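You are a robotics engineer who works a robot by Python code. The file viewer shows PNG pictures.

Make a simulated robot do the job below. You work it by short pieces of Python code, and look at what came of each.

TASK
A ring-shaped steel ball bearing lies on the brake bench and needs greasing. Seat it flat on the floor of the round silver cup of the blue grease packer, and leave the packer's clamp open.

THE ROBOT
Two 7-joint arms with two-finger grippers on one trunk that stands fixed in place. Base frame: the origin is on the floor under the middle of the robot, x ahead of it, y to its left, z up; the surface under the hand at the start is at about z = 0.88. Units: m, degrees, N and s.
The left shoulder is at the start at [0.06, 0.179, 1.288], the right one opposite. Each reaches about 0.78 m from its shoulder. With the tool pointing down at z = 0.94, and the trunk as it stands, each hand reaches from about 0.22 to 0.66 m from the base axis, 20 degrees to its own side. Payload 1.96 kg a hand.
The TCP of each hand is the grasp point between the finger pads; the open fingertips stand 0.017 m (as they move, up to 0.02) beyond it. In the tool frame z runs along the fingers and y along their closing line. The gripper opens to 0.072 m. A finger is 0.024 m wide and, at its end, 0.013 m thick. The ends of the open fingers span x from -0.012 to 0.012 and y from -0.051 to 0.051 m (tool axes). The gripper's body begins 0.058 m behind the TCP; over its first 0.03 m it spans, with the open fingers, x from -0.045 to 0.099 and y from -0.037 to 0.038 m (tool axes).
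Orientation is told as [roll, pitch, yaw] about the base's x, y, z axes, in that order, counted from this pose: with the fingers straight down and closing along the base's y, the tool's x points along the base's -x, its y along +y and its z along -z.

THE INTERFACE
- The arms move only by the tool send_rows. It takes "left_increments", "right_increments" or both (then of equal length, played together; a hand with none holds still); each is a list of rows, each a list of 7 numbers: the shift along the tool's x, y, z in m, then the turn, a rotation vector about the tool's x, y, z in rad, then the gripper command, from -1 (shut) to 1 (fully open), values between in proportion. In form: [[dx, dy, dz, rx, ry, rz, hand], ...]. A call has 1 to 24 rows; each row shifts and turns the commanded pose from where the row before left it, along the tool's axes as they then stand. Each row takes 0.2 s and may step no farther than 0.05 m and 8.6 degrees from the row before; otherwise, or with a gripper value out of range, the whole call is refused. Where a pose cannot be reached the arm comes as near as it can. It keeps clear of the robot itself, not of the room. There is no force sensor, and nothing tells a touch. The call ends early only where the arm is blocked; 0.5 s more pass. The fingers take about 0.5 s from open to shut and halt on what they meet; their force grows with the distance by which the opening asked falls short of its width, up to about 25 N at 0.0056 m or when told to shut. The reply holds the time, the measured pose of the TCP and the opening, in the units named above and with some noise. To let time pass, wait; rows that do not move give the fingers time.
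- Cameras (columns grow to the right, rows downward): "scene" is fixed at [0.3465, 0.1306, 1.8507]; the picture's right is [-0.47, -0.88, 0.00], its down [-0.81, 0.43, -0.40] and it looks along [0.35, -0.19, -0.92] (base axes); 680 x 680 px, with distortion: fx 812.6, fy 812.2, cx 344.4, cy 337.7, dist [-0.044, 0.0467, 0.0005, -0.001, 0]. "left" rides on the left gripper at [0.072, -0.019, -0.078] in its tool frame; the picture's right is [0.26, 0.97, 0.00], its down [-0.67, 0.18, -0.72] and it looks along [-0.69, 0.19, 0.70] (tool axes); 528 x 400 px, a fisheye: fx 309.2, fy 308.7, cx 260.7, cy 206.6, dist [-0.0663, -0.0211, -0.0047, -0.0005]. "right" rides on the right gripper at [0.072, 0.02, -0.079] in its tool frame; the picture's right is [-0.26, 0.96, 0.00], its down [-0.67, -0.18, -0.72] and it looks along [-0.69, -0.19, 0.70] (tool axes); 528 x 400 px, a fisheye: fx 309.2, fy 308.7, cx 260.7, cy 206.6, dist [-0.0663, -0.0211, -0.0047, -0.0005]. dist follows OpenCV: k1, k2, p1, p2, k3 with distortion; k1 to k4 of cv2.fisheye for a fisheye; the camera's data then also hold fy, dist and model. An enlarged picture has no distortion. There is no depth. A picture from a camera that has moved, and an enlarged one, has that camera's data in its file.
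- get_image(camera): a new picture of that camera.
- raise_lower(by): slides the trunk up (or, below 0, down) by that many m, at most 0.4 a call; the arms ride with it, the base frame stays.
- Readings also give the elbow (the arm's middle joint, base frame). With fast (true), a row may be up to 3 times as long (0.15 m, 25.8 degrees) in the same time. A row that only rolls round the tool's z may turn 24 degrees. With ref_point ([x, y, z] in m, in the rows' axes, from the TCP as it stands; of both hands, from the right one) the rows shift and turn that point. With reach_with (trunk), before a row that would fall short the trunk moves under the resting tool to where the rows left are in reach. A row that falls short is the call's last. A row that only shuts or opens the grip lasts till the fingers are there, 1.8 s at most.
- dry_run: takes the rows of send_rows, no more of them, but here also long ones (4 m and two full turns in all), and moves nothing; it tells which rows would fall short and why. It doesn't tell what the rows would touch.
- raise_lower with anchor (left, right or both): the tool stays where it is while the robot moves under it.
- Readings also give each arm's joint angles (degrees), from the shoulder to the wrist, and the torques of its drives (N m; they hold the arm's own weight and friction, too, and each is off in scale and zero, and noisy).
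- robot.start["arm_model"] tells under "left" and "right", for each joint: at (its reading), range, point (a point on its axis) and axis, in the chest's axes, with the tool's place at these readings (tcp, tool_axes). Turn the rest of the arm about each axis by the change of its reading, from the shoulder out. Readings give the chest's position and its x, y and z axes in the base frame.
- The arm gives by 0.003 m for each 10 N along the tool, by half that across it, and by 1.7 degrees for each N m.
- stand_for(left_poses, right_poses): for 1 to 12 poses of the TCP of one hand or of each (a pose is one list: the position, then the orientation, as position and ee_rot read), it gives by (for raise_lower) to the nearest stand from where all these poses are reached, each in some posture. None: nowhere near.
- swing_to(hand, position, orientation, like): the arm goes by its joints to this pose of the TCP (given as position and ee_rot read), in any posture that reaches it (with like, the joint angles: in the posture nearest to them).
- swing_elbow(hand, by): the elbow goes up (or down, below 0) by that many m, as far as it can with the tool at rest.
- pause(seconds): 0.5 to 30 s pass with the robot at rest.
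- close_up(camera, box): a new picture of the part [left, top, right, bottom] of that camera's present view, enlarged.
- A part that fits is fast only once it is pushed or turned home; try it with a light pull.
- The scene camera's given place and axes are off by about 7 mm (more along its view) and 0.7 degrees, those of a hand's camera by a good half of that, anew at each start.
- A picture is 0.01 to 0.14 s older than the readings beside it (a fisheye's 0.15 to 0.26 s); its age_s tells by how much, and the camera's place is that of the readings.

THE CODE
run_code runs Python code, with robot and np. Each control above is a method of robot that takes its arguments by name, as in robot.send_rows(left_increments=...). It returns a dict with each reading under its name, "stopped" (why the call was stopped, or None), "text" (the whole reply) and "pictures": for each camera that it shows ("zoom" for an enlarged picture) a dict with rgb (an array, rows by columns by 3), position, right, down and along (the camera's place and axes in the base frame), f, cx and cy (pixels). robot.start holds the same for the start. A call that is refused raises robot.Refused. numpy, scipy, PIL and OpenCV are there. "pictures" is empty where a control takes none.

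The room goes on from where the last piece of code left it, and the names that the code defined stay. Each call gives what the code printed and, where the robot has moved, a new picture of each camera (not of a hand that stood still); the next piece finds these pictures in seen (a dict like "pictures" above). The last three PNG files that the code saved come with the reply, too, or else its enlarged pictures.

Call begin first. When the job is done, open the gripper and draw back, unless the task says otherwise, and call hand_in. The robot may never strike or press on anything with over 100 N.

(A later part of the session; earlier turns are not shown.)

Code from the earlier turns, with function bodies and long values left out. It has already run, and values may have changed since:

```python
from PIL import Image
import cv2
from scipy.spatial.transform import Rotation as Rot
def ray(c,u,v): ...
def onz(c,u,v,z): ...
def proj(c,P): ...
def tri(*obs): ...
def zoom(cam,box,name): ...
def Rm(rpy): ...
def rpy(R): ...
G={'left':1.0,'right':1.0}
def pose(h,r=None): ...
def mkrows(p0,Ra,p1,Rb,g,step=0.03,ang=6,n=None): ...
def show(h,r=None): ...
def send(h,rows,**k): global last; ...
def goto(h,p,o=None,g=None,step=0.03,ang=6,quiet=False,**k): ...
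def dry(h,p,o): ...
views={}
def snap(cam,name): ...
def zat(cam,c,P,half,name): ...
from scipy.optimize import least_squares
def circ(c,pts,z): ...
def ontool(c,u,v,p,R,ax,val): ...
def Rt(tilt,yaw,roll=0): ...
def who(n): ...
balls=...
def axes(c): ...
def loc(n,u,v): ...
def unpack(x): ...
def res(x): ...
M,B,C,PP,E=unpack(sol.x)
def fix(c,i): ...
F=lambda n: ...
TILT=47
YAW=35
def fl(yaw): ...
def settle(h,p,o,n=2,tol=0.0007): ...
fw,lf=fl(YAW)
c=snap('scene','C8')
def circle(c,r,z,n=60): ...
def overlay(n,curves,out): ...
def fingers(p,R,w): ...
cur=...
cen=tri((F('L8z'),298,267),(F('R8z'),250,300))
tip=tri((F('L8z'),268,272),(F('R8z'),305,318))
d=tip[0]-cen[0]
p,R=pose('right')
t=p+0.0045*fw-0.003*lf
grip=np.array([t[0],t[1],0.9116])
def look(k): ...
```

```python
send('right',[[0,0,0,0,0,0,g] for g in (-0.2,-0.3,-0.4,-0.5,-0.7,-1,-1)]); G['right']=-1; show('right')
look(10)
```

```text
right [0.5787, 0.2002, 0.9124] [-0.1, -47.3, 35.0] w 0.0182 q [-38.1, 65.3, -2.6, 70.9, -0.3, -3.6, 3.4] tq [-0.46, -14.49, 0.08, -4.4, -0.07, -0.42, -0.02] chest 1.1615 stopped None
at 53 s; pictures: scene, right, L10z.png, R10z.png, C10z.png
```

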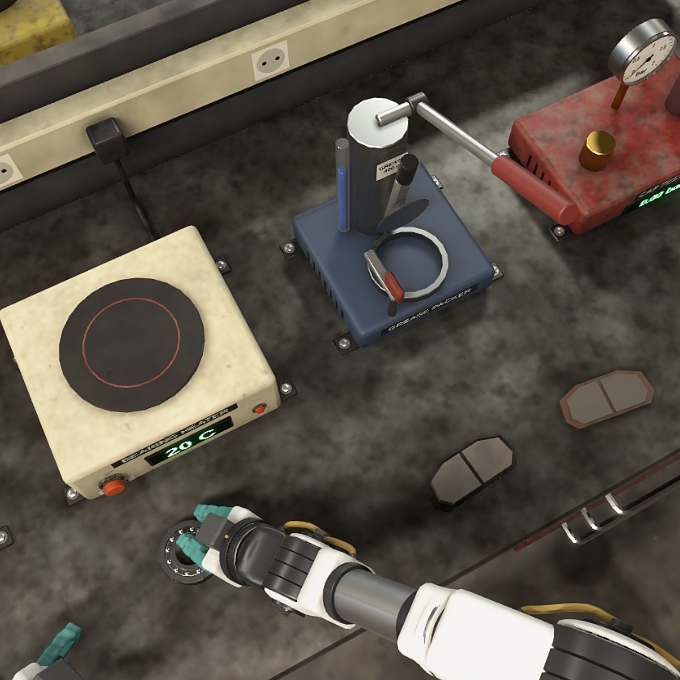

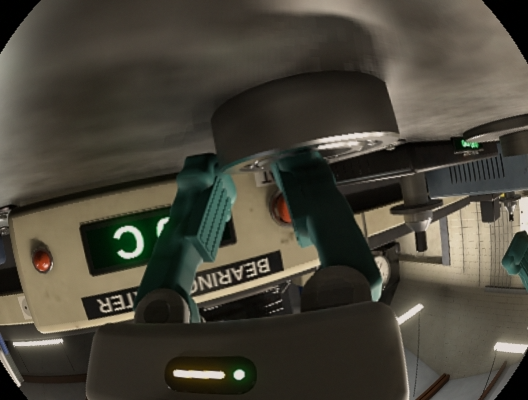

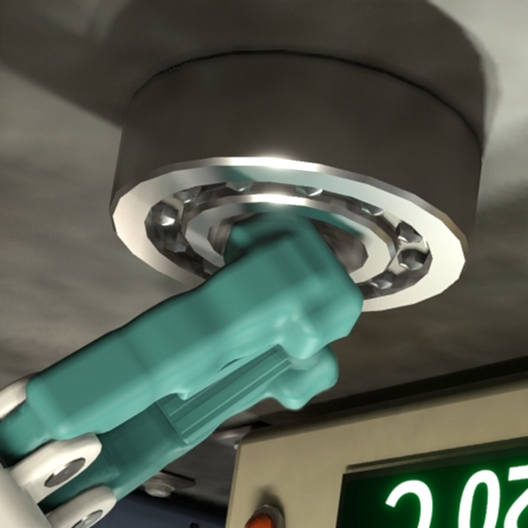

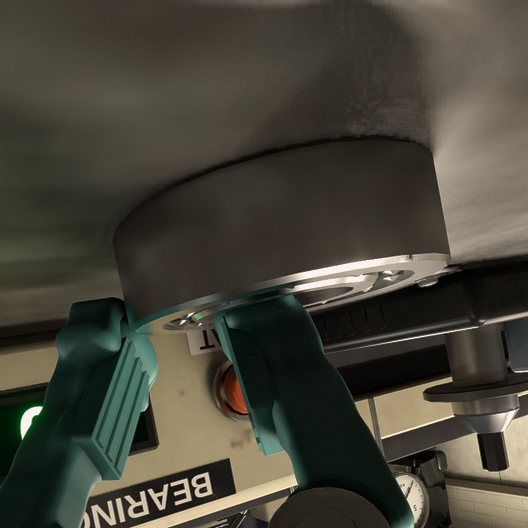

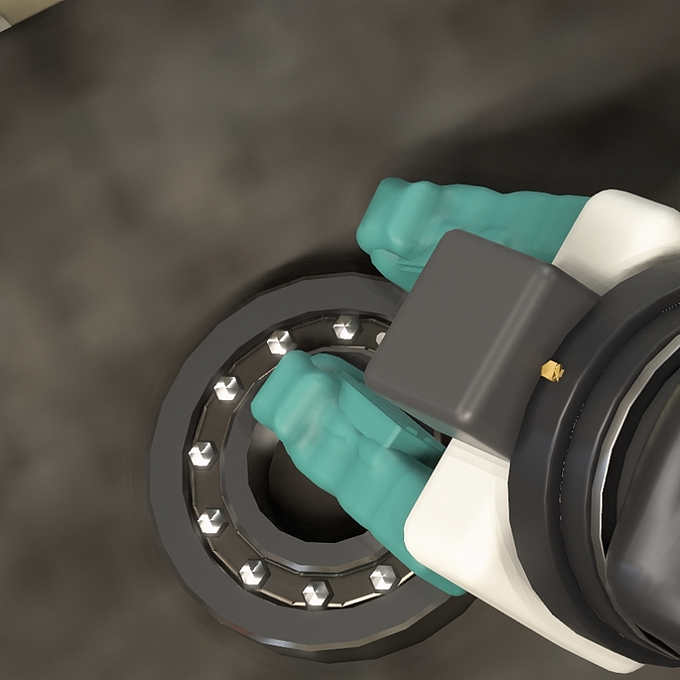

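```python
pg,Rg=pose('right')
goto('right',pg+[0,0,0.012],Rt(TILT,YAW),step=0.003)
last=robot.pause(seconds=1.0); show('right')
look(11)
```

```text
right [0.5785, 0.2011, 0.9232] [-0.3, -47.1, 35.3] w 0.0177 q [-38.1, 63.7, -2.5, 71.6, -0.4, -2.6, 3.3] tq [0.48, -17.98, -0.3, -6.52, -0.01, -1.18, 0.01] chest 1.1615 stopped None
right [0.5784, 0.2008, 0.9231] [0.2, -46.8, 34.9] w 0.0177 q [-37.6, 63.7, -1.9, 71.5, -0.6, -2.1, 3.1] tq [0.29, -18.45, -0.21, -6.21, 0.01, -1.26, 0.04] chest 1.1615 stopped None
at 56 s; pictures: scene, right, L11z.png, R11z.png, C11z.png
```

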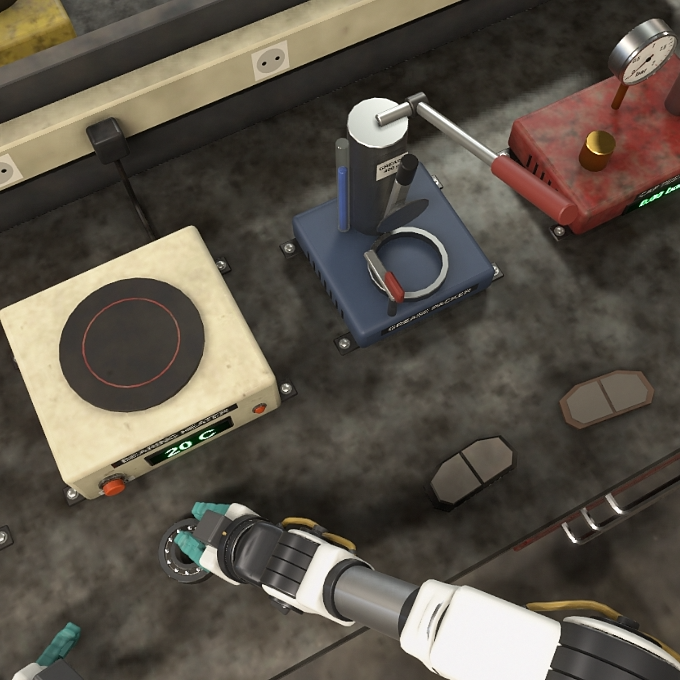

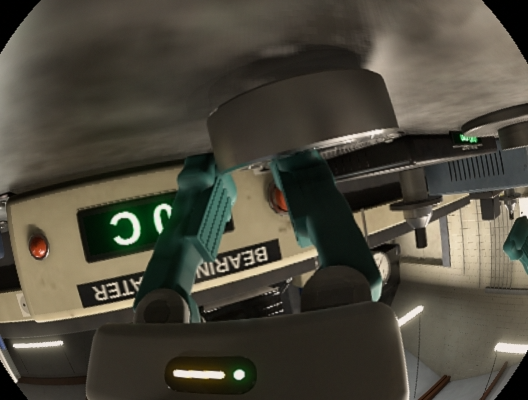

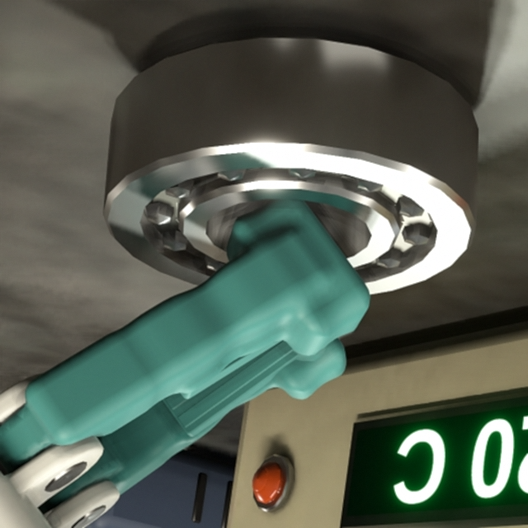

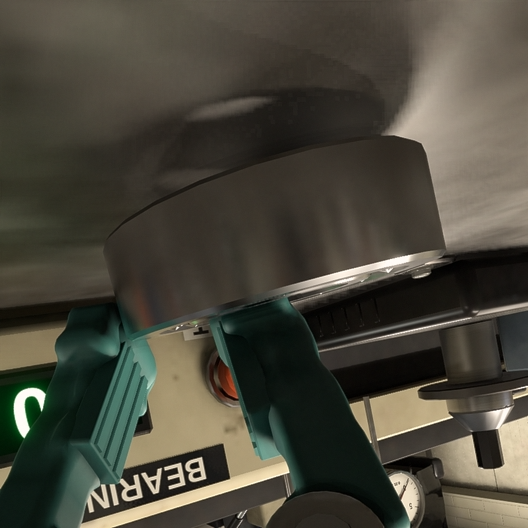

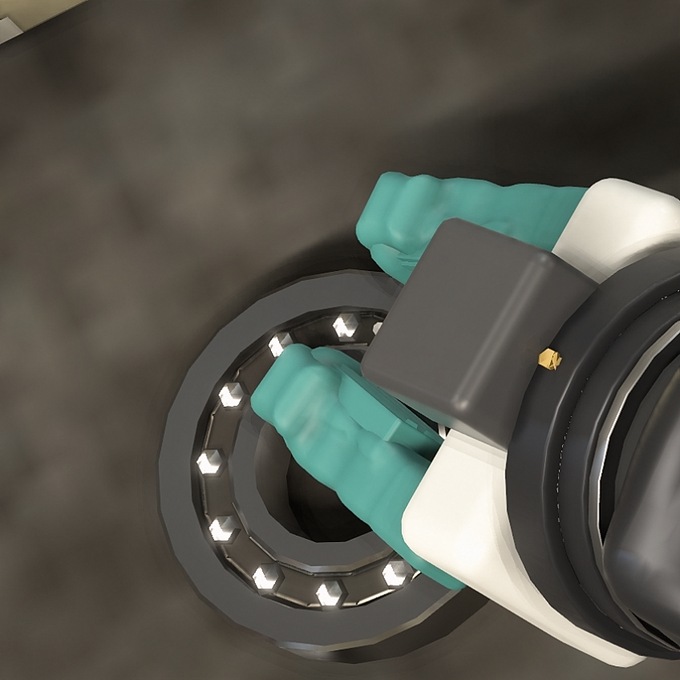

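```python
last=robot.pause(seconds=8.0); show('right')
look(12)
a=views['R11']['rgb'].astype(float);b=views['R12']['rgb'].astype(float)
Image.fromarray(np.clip(np.abs(a-b)*4,0,255).astype(np.uint8)[40:240,160:440]).resize((840,600)).save('diff.png')
Image.fromarray(views['R12z']['rgb']).save('R12z.png');Image.fromarray(views['L12z']['rgb']).save('L12z.png')
```

```text
right [0.5796, 0.2009, 0.9231] [0.2, -46.8, 34.9] w 0.0177 q [-37.5, 63.8, -1.9, 71.2, -0.7, -1.9, 3.1] tq [0.06, -18.38, -0.23, -6.3, 0.03, -1.24, 0.02] chest 1.1615 stopped None
at 64 s; pictures: scene, diff.png, R12z.png, L12z.png
```

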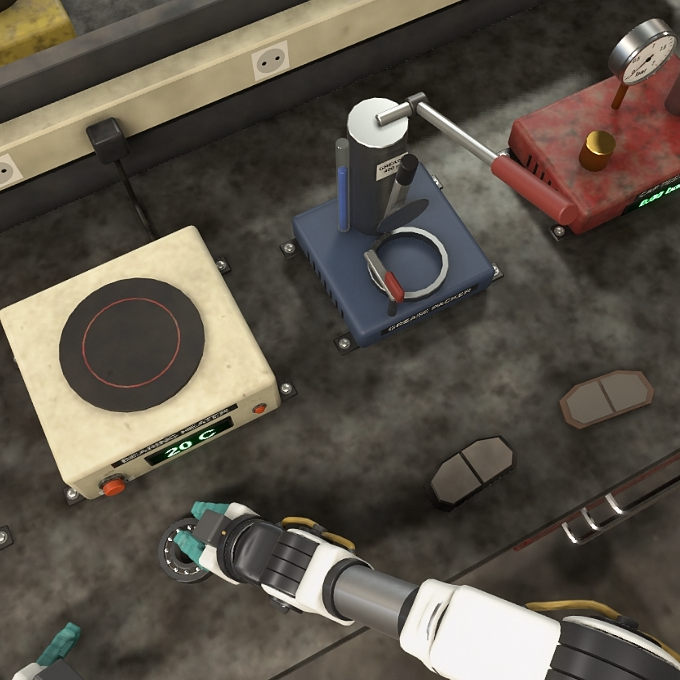

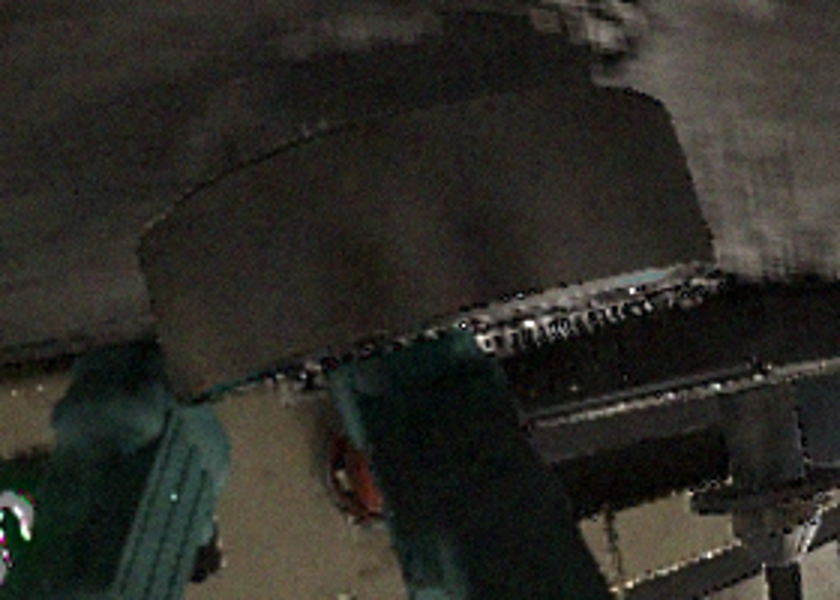

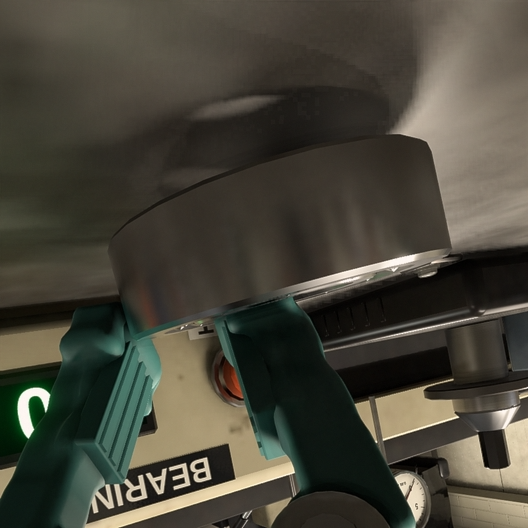

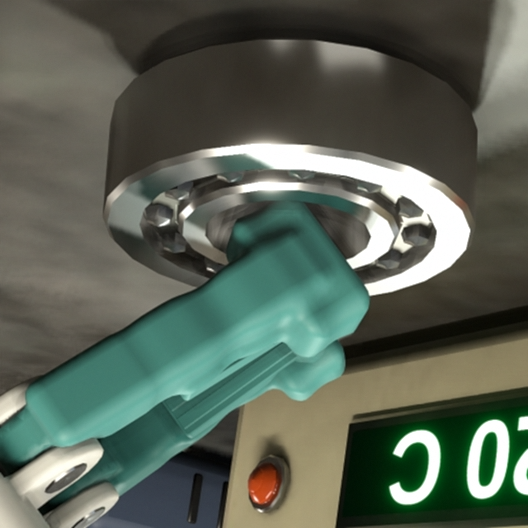

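```python
def fitbear(obs,x0):
    # obs: (cam, pts, radius, depth below top)
    RS=[(np.array([ray(c,*p)[1] for p in l]),np.array(c['position']),r,h) for c,l,r,h in obs]
    def f(x):
        n=np.array([x[3],x[4],1.]);n/=np.linalg.norm(n);out=[]
        for d,o,r,h in RS:
            cc=x[:3]-h*n
            e1=np.cross(n,[0,1,0]);e1/=np.linalg.norm(e1);e2=np.cross(n,e1)
            a=np.linspace(0,2*np.pi,1440)[:,None];Q=cc+r*(np.cos(a)*e1+np.sin(a)*e2)-o
            t=((cc-o)@n)/(d@n);q=o+d*t[:,None];sg=np.sign(np.linalg.norm(q-cc,axis=1)-r)
            D=np.linalg.norm(np.cross(Q[None],d[:,None]),axis=2).min(1)
            out+=list(sg*D)
        return np.array(out)
    s=least_squares(f,x0,x_scale=[.001,.001,.001,.03,.03],diff_step=None)
    return s.x,np.sqrt(np.mean(s.fun**2))
o12=[(F('L12z'),[(104,215),(112,192),(150,167),(210,150),(280,143),(350,148),(410,168),(455,197),(472,228),(462,258),(425,282),(380,293),(120,250),(160,275),(200,288)],0.0352,0.0005),
(F('L12z'),[(140,72),(190,52),(262,38),(340,43),(400,62),(450,92)],0.0355,0.019),
(F('C11z'),[(344,326),(282,345),(231,395),(209,462),(223,528),(266,577),(329,594),(396,573)],0.0251,0)]
o10=[(F('L10z'),[(111,215),(120,193),(160,173),(215,161),(275,157),(345,164),(405,185),(450,215),(467,250),(455,280),(420,301),(370,311),(125,250),(165,275)],0.0352,0.0005),
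(F('L10z'),[(150,80),(200,60),(280,50),(350,58),(410,80),(460,112)],0.0355,0.019),
(F('C10z'),[(346,327),(279,342),(226,388),(201,454),(211,521),(252,573),(316,594),(383,578)],0.0251,0)]
x10,e=fitbear(o10,[0.567,0.222,0.9,0,0]);print(x10,e)
x12,e=fitbear(o12,[0.567,0.222,0.91,0,0]);print(x12,e)
for x,p in((x10,pg),(x12,pose('right')[0])):
    d=x[:3]-p;n=np.r_[x[3:],1];print('off',d@fw,d@lf,d[2],'tilt fwd/left',np.degrees([n@fw,n@lf]))
```

```text
[0.5669 0.2248 0.901  0.01   0.043 ] 0.0005082757938946348
[0.5669 0.2244 0.9098 0.0373 0.1102] 0.0005272910284183537
off 0.004441195892926552 0.026905657838306587 -0.01141641537938587 tilt fwd/left [1.8841 1.6903]
off 0.0030452696862989805 0.026508302552453365 -0.013345830159391392 tilt fwd/left [5.3739 3.9441]
at 64 s; pictures: none, as the robot has not moved
```

```python
p,R=pose('right'); R=Rt(TILT,YAW)
n=np.r_[x12[3:]-x10[3:],1];n/=np.linalg.norm(n)
ax=np.cross(n,[0,0,1]);Q=Rot.from_rotvec(ax/np.linalg.norm(ax)*np.arcsin(np.linalg.norm(ax))).as_matrix()
off_t=R.T@(x12[:3]-p)
Rlev=Q@R
Rz=lambda a:Rot.from_euler('z',a,degrees=True).as_matrix()
Rcup=Rz(-45)@Rlev
print(rpy(Rlev),rpy(Rcup),Rcup@off_t)
goto('right',p+[0,0,0.03],Rlev,step=0.006,ang=1)
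dry('right',[0.585,-0.03,0.953],Rz(-25)@Rlev)
goto('right',[0.585,-0.03,0.953],Rz(-25)@Rlev,step=0.012,ang=2)
goto('right',[0.62,-0.197,0.99],Rcup,step=0.012,ang=2)
print(last['right_elbow'])
dry('right',[0.752,-0.195,0.965],Rcup)
dry('left',[0.60,0.03,1.06],Rt(45,-55))
```

```text
[  3.5312 -50.4321  32.3449] [  3.5312 -50.4321 -12.6551] [ 0.0085  0.0259 -0.0121]
right [0.5783, 0.1994, 0.954] [3.1, -50.6, 32.7] w 0.0002 q [-35.3, 58.9, 1.0, 76.3, -1.5, -6.0, 2.8] tq [0.57, -16.42, 0.6, -5.27, -0.04, -0.79, -0.03] chest 1.1615 stopped None
every row is in reach
right [0.5862, -0.028, 0.9505] [4.1, -50.3, 7.1] w 0.0002 q [-23.9, 45.7, -7.9, 105.3, 2.7, -20.9, 9.0] tq [0.47, -13.4, -1.16, -4.3, 0.03, -0.97, -0.06] chest 1.163 stopped None
right [0.6204, -0.1983, 0.9919] [3.0, -50.3, -12.1] w 0.0002 q [-12.0, 41.5, -14.3, 103.5, 4.6, -13.8, 11.3] tq [-0.19, -13.26, -1.86, -4.24, 0.02, -0.89, -0.03] chest 1.163 stopped None
[0.2602, -0.1457, 1.3424]
every row is in reach
every row is in reach
at 74 s; pictures: scene, right
```

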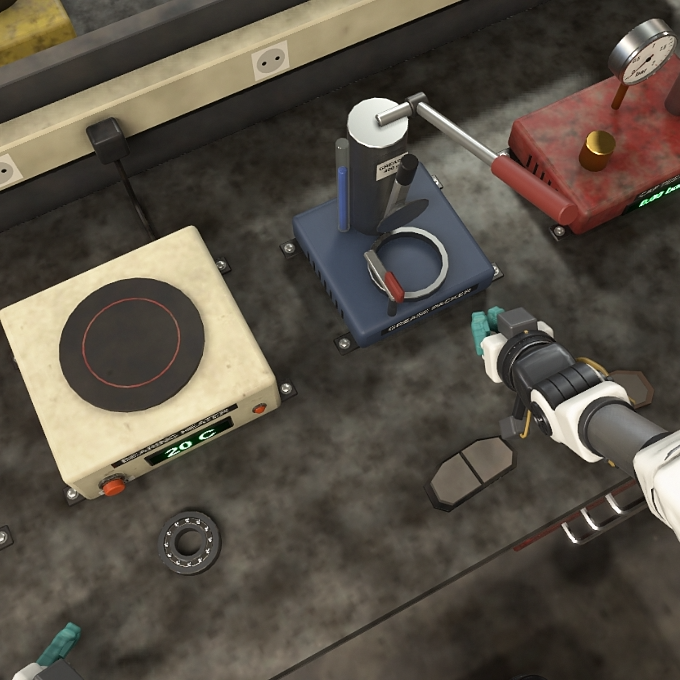

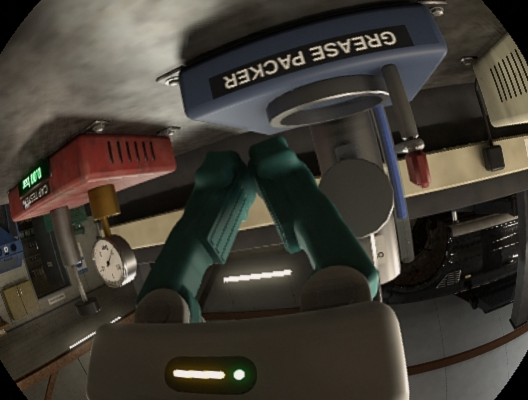

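```python
c=snap('left','L13'); zat('left',c,[0.572,0.222,0.895],50,'L13z')
c=snap('scene','C13'); zat('scene',c,[0.572,0.222,0.9],45,'C13z')
goto('right',[0.58,-0.05,1.0],Rt(40,10),g=-0.083)
goto('right',[0.56,0.17,0.98],Rt(25,35))
c=snap('right','R13'); zat('right',c,[0.572,0.222,0.895],80,'R13z')
```

```text
right [0.5834, -0.0511, 0.9999] [-0.3, -40.2, 9.8] w 0.0327 q [-21.9, 36.1, -8.3, 103.9, 0.6, 0.2, 6.8] tq [0.45, -13.27, -0.33, -4.84, -0.1, -0.8, -0.07] chest 1.163 stopped None
right [0.5591, 0.1711, 0.9793] [0.2, -25.2, 35.0] w 0.0327 q [-33.8, 55.6, 2.1, 65.9, -2.6, 33.2, 1.4] tq [0.14, -16.22, 0.35, -5.77, -0.09, -0.53, -0.03] chest 1.1631 stopped None
at 78 s; pictures: scene, right, L13z.png, C13z.png, R13z.png
```

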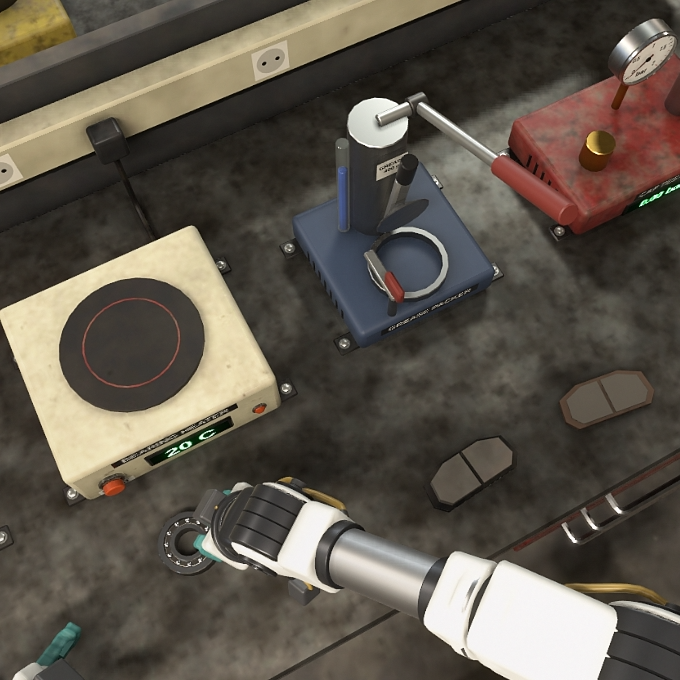

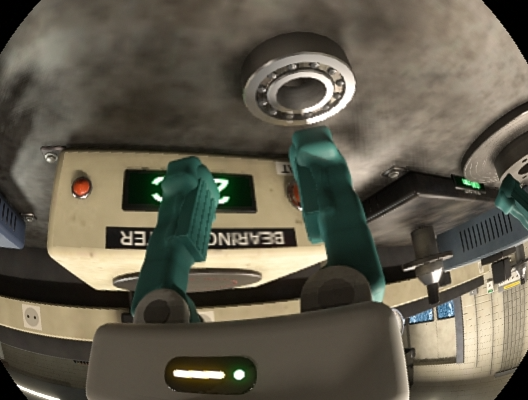

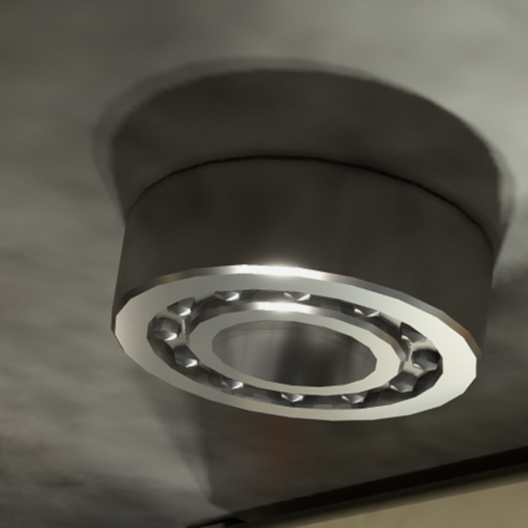

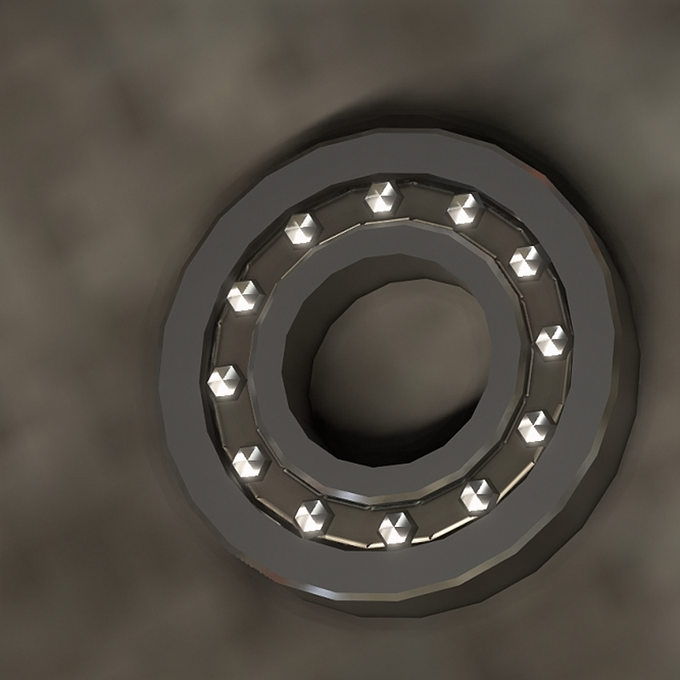

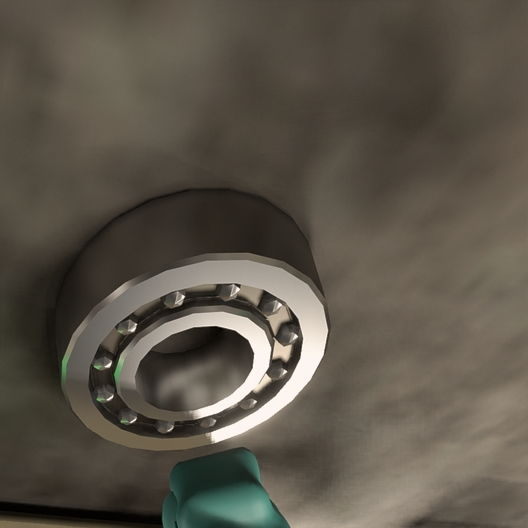

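```python
bs=[(381,197),(463,209),(525,262),(551,341),(535,427),(477,495),(396,527),(313,515),(248,461),(224,382),(243,295),(301,229)]
B2=circ(F('C13z'),bs,0.9005)[0];print(B2,circ(F('z2'),balls['z2'],0.9005)[0])
print(circ(F('R13z'),[(174,298),(229,292),(272,306),(287,335),(278,370),(248,403),(208,422),(164,427),(127,416),(104,393),(102,362),(127,325)],0.9005))
TILT=35
grip=np.array([B2[0],B2[1],0.9065])-0.0045*fw-0.0262*lf
print(grip)
goto('right',grip+[0,0,0.03],Rt(TILT,YAW),step=0.015,ang=3)
settle('right',grip+[0,0,0.03],Rt(TILT,YAW))
goto('right',grip+[0,0,0.012],Rt(TILT,YAW),step=0.004)
look(14)
```

```text
[0.5769 0.2211 0.0251] [0.5653 0.223  0.0251]
(array([0.5809, 0.2208, 0.0253]), np.float64(0.0004280451197026386))
[0.5882 0.1971 0.9065]
right [0.5862, 0.1969, 0.9382] [0.2, -35.0, 35.0] w 0.0327 q [-34.8, 65.5, 1.4, 59.3, -3.0, 20.2, 2.3] tq [0.21, -17.25, 0.02, -5.73, -0.06, -0.65, -0.03] chest 1.1631 stopped None
right [0.5882, 0.1964, 0.9378] [-0.2, -34.9, 35.0] w 0.0327 q [-35.1, 65.8, 0.8, 58.7, -3.1, 20.4, 2.8] tq [0.59, -16.85, 0.58, -5.76, 0.0, -0.51, -0.05] chest 1.1631 stopped None
right [0.5881, 0.1984, 0.9182] [-0.2, -34.9, 35.0] w 0.0327 q [-35.3, 68.6, 0.7, 57.4, -3.1, 19.0, 3.0] tq [0.63, -17.17, 0.54, -5.78, -0.04, -0.7, -0.08] chest 1.1631 stopped None
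at 82 s; pictures: scene, right, L14z.png, R14z.png, C14z.png
```

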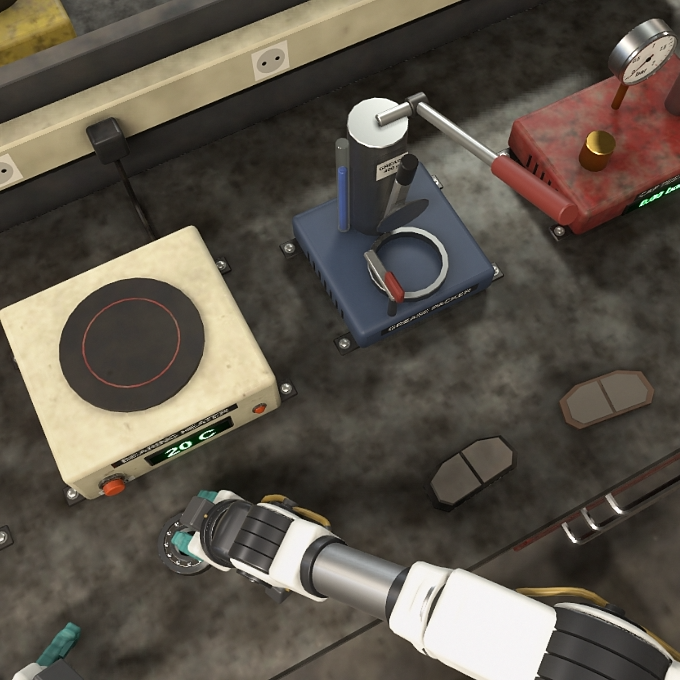

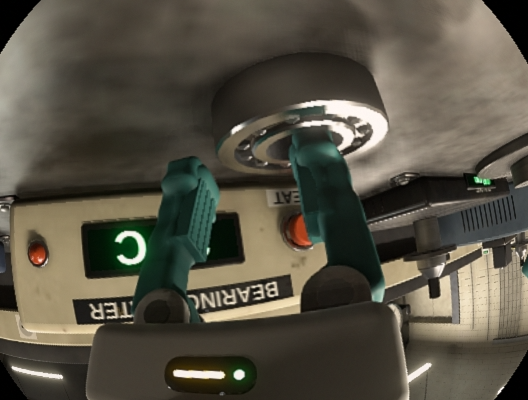

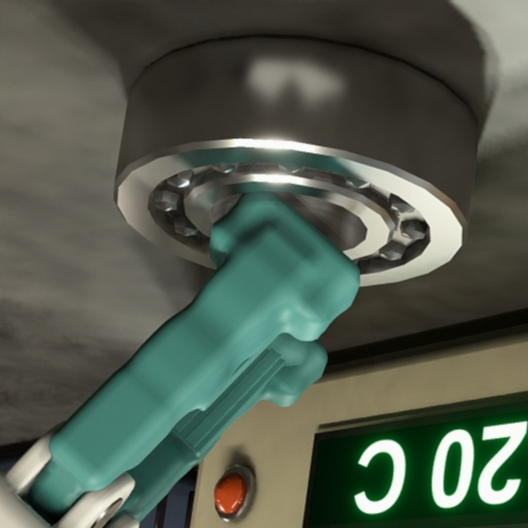

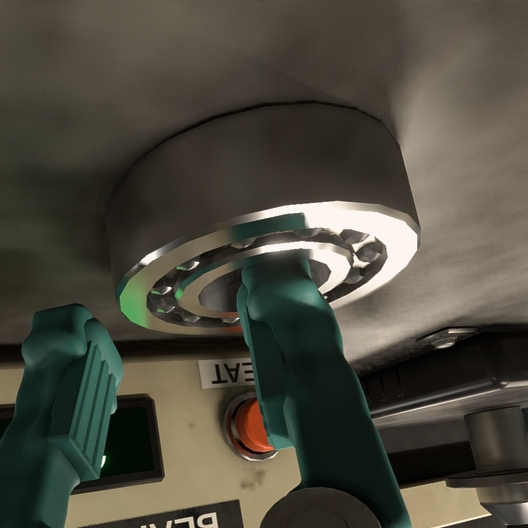

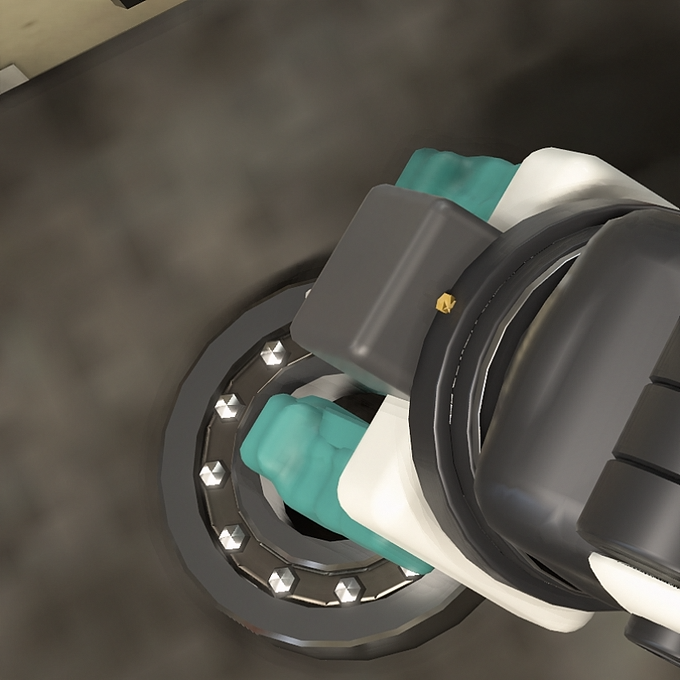

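```python
grip=grip-0.0005*lf
goto('right',grip,Rt(TILT,YAW),step=0.002)
look(15)
```

```text
right [0.5881, 0.1961, 0.9058] [-0.2, -35.0, 35.0] w 0.0327 q [-35.2, 70.1, 0.7, 56.8, -3.1, 18.0, 2.9] tq [0.7, -17.07, 0.31, -5.6, -0.04, -0.69, -0.02] chest 1.1631 stopped None
at 83 s; pictures: scene, right, L15z.png, R15z.png, C15z.png
```

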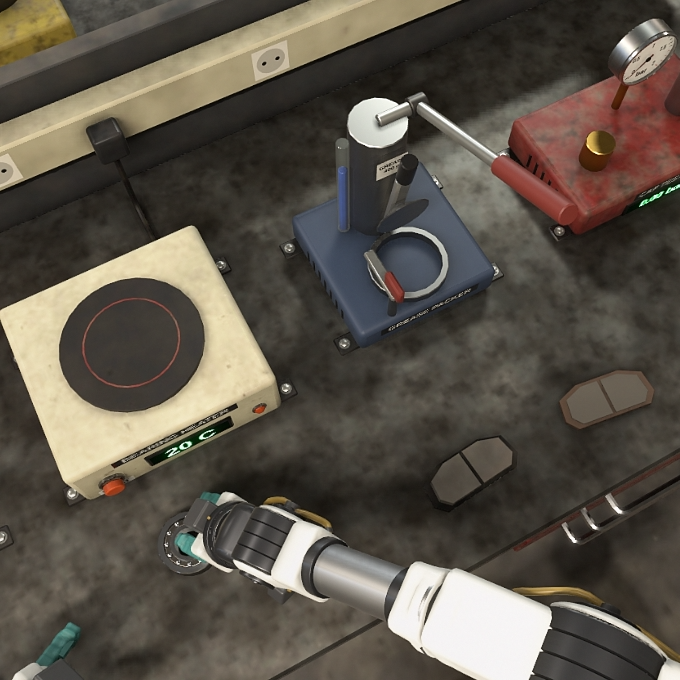

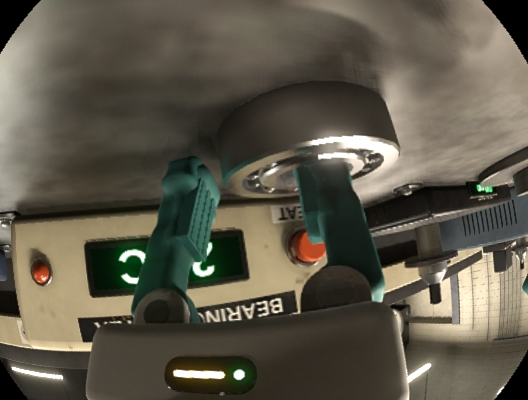

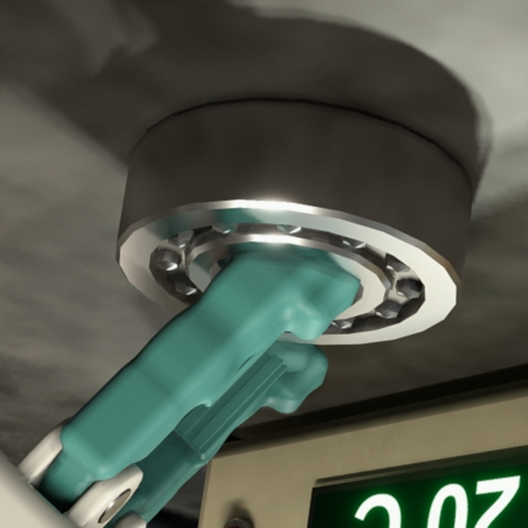

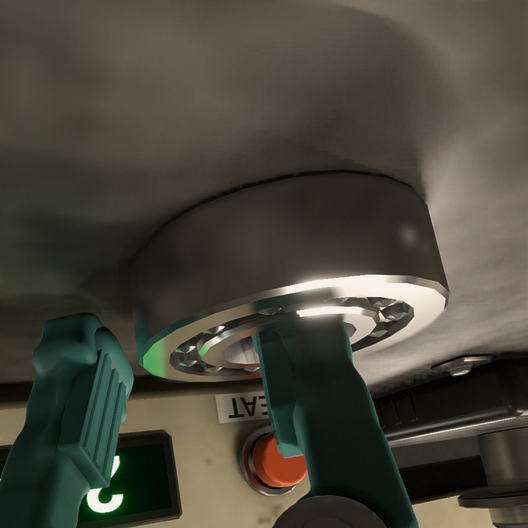

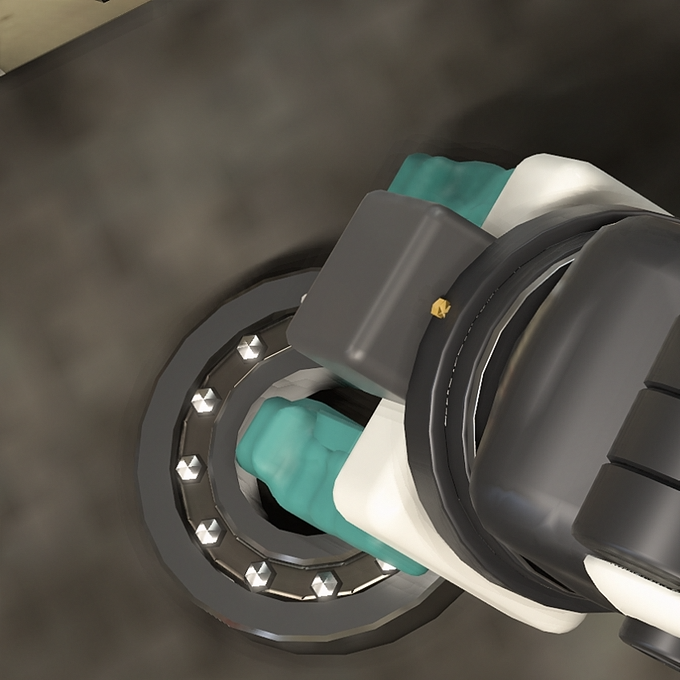

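```python
send('right',[[0,0,0,0,0,0,g] for g in (-0.2,-0.3,-0.4,-0.5,-0.7,-1,-1)]); G['right']=-1; show('right')
pg,Rg=pose('right')
look(16)
goto('right',pg+[0,0,0.010],Rt(TILT,YAW),step=0.002)
last=robot.pause(seconds=1.0); show('right')
look(17)
Image.fromarray(np.hstack([views['L16z']['rgb'],views['L17z']['rgb']])).save('a.png')
Image.fromarray(np.hstack([views['R16z']['rgb'],views['R17z']['rgb']])).save('b.png')
Image.fromarray(np.hstack([views['C16z']['rgb'],views['C17z']['rgb']])).save('c.png')
```

```text
right [0.5878, 0.1962, 0.9062] [0.0, -34.9, 34.7] w 0.0186 q [-35.1, 70.1, 0.9, 56.8, -3.1, 18.1, 2.9] tq [-0.04, -15.98, 0.3, -5.28, -0.06, -0.57, -0.01] chest 1.1631 stopped None
right [0.588, 0.1963, 0.9178] [0.1, -35.3, 35.4] w 0.0186 q [-34.5, 68.3, 1.6, 58.1, -3.2, 18.3, 2.0] tq [0.74, -19.07, 0.42, -6.96, 0.05, -0.89, -0.02] chest 1.1631 stopped None
right [0.5882, 0.1963, 0.9177] [0.1, -35.3, 35.4] w 0.0187 q [-34.5, 68.3, 1.5, 58.1, -3.2, 18.3, 2.0] tq [0.38, -19.02, 0.67, -6.58, 0.06, -0.97, -0.03] chest 1.1631 stopped None
at 88 s; pictures: scene, right, a.png, b.png, c.png
```

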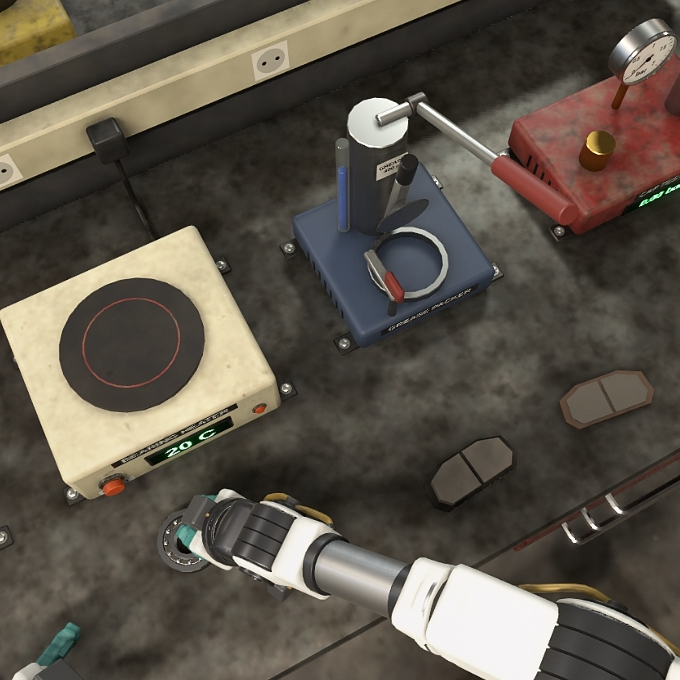

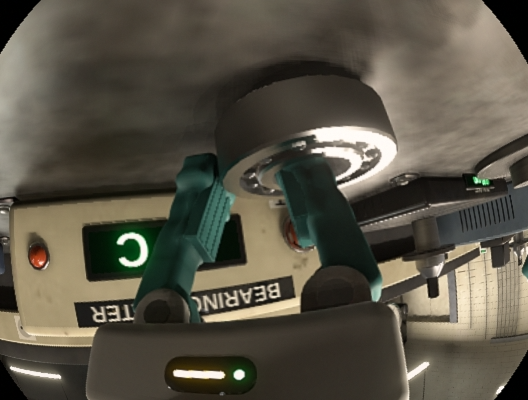

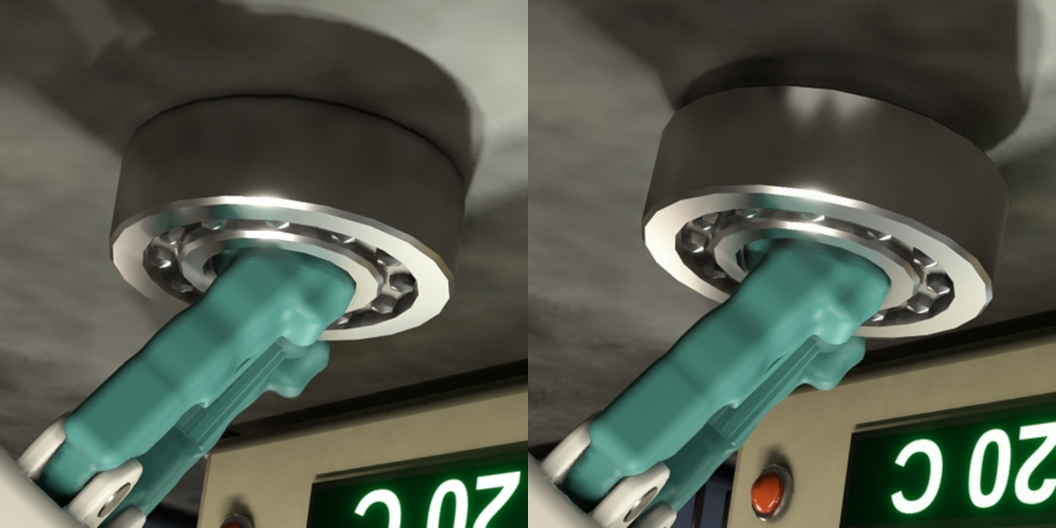

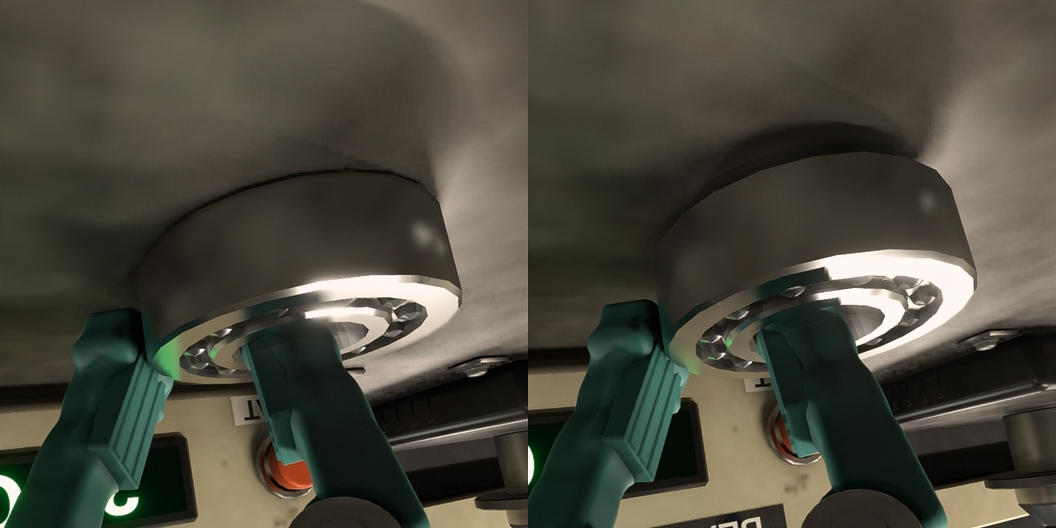

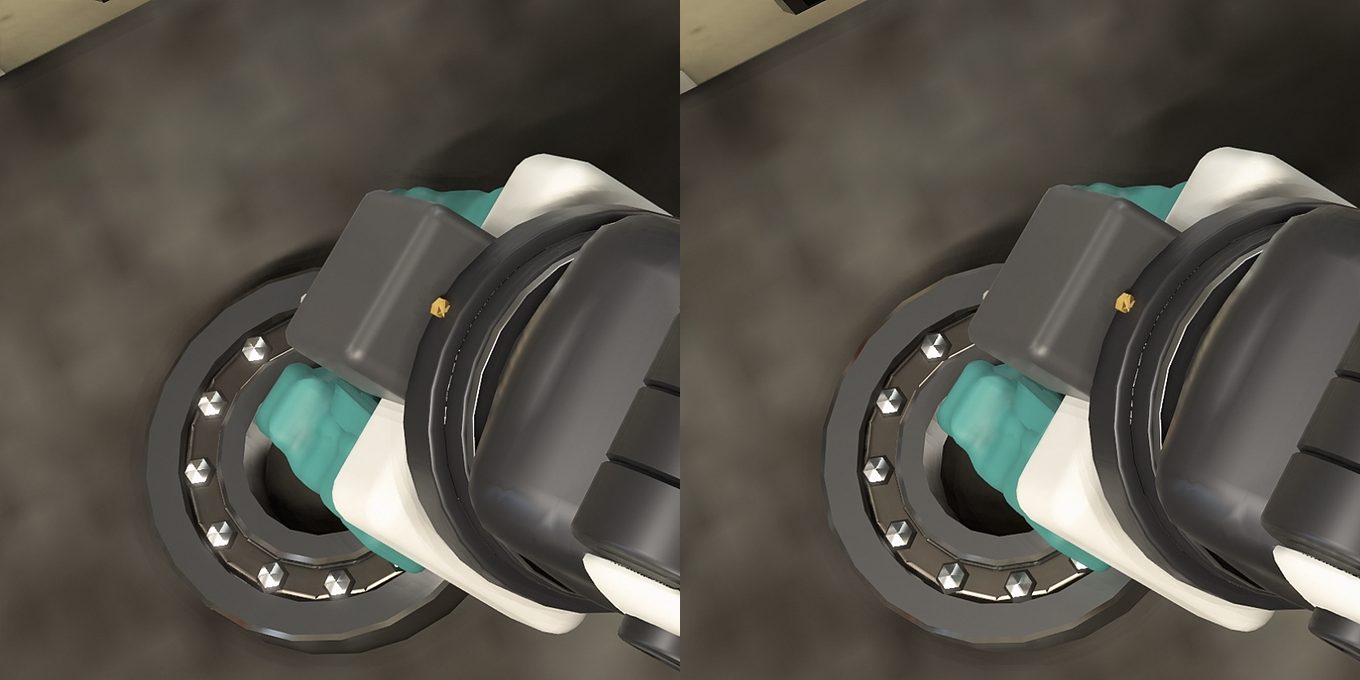

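```python
p,R=pose('right')
Rc=Rot.from_rotvec(np.radians(2.5)*fw).as_matrix()@Rt(44,YAW)
goto('right',p+[0,0,0.008],Rc,step=0.002,ang=1.2)
look(18)
p1=pose('right')[0]
for d in ([0,0,0.012],[0,0,0],[0,-0.025,0],[0,0,0]):
    goto('right',p1+d,Rc,step=0.012)
look(19)
Image.fromarray(np.hstack([views['L18z']['rgb'],views['L19z']['rgb']])).save('a.png')
Image.fromarray(np.hstack([views['R18z']['rgb'],views['R19z']['rgb']])).save('b.png')
Image.fromarray(np.hstack([views['C18z']['rgb'],views['C19z']['rgb']])).save('c.png')
```

```text
right [0.5877, 0.1956, 0.9258] [3.5, -43.7, 32.6] w 0.0187 q [-32.3, 64.9, 4.2, 67.4, -2.7, 3.9, 1.1] tq [0.62, -18.38, 0.88, -6.61, -0.09, -1.19, 0.01] chest 1.1633 stopped None
right [0.5883, 0.1976, 0.9364] [3.7, -44.2, 32.6] w 0.0187 q [-32.1, 63.4, 4.4, 67.9, -2.7, 4.6, 1.0] tq [-0.07, -18.99, 0.83, -6.67, 0.07, -1.18, 0.05] chest 1.1634 stopped None
right [0.5888, 0.1951, 0.9264] [3.6, -43.9, 32.2] w 0.0187 q [-32.6, 64.6, 3.5, 67.6, -2.4, 3.7, 1.6] tq [0.36, -18.92, 0.52, -6.35, 0.04, -1.25, -0.01] chest 1.1634 stopped None
right [0.5865, 0.1709, 0.9258] [3.1, -43.9, 32.8] w 0.0187 q [-28.0, 61.9, 6.9, 73.6, -4.3, 0.9, -1.1] tq [-0.12, -18.46, 0.8, -6.12, 0.11, -1.22, 0.1] chest 1.1633 stopped None
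right [0.5891, 0.194, 0.9254] [3.4, -44.1, 32.7] w 0.0187 q [-31.9, 64.5, 4.3, 68.2, -2.8, 3.1, 0.8] tq [0.11, -18.1, 0.88, -6.33, 0.01, -1.15, 0.02] chest 1.1634 stopped None
at 94 s; pictures: scene, right, a.png, b.png, c.png
```

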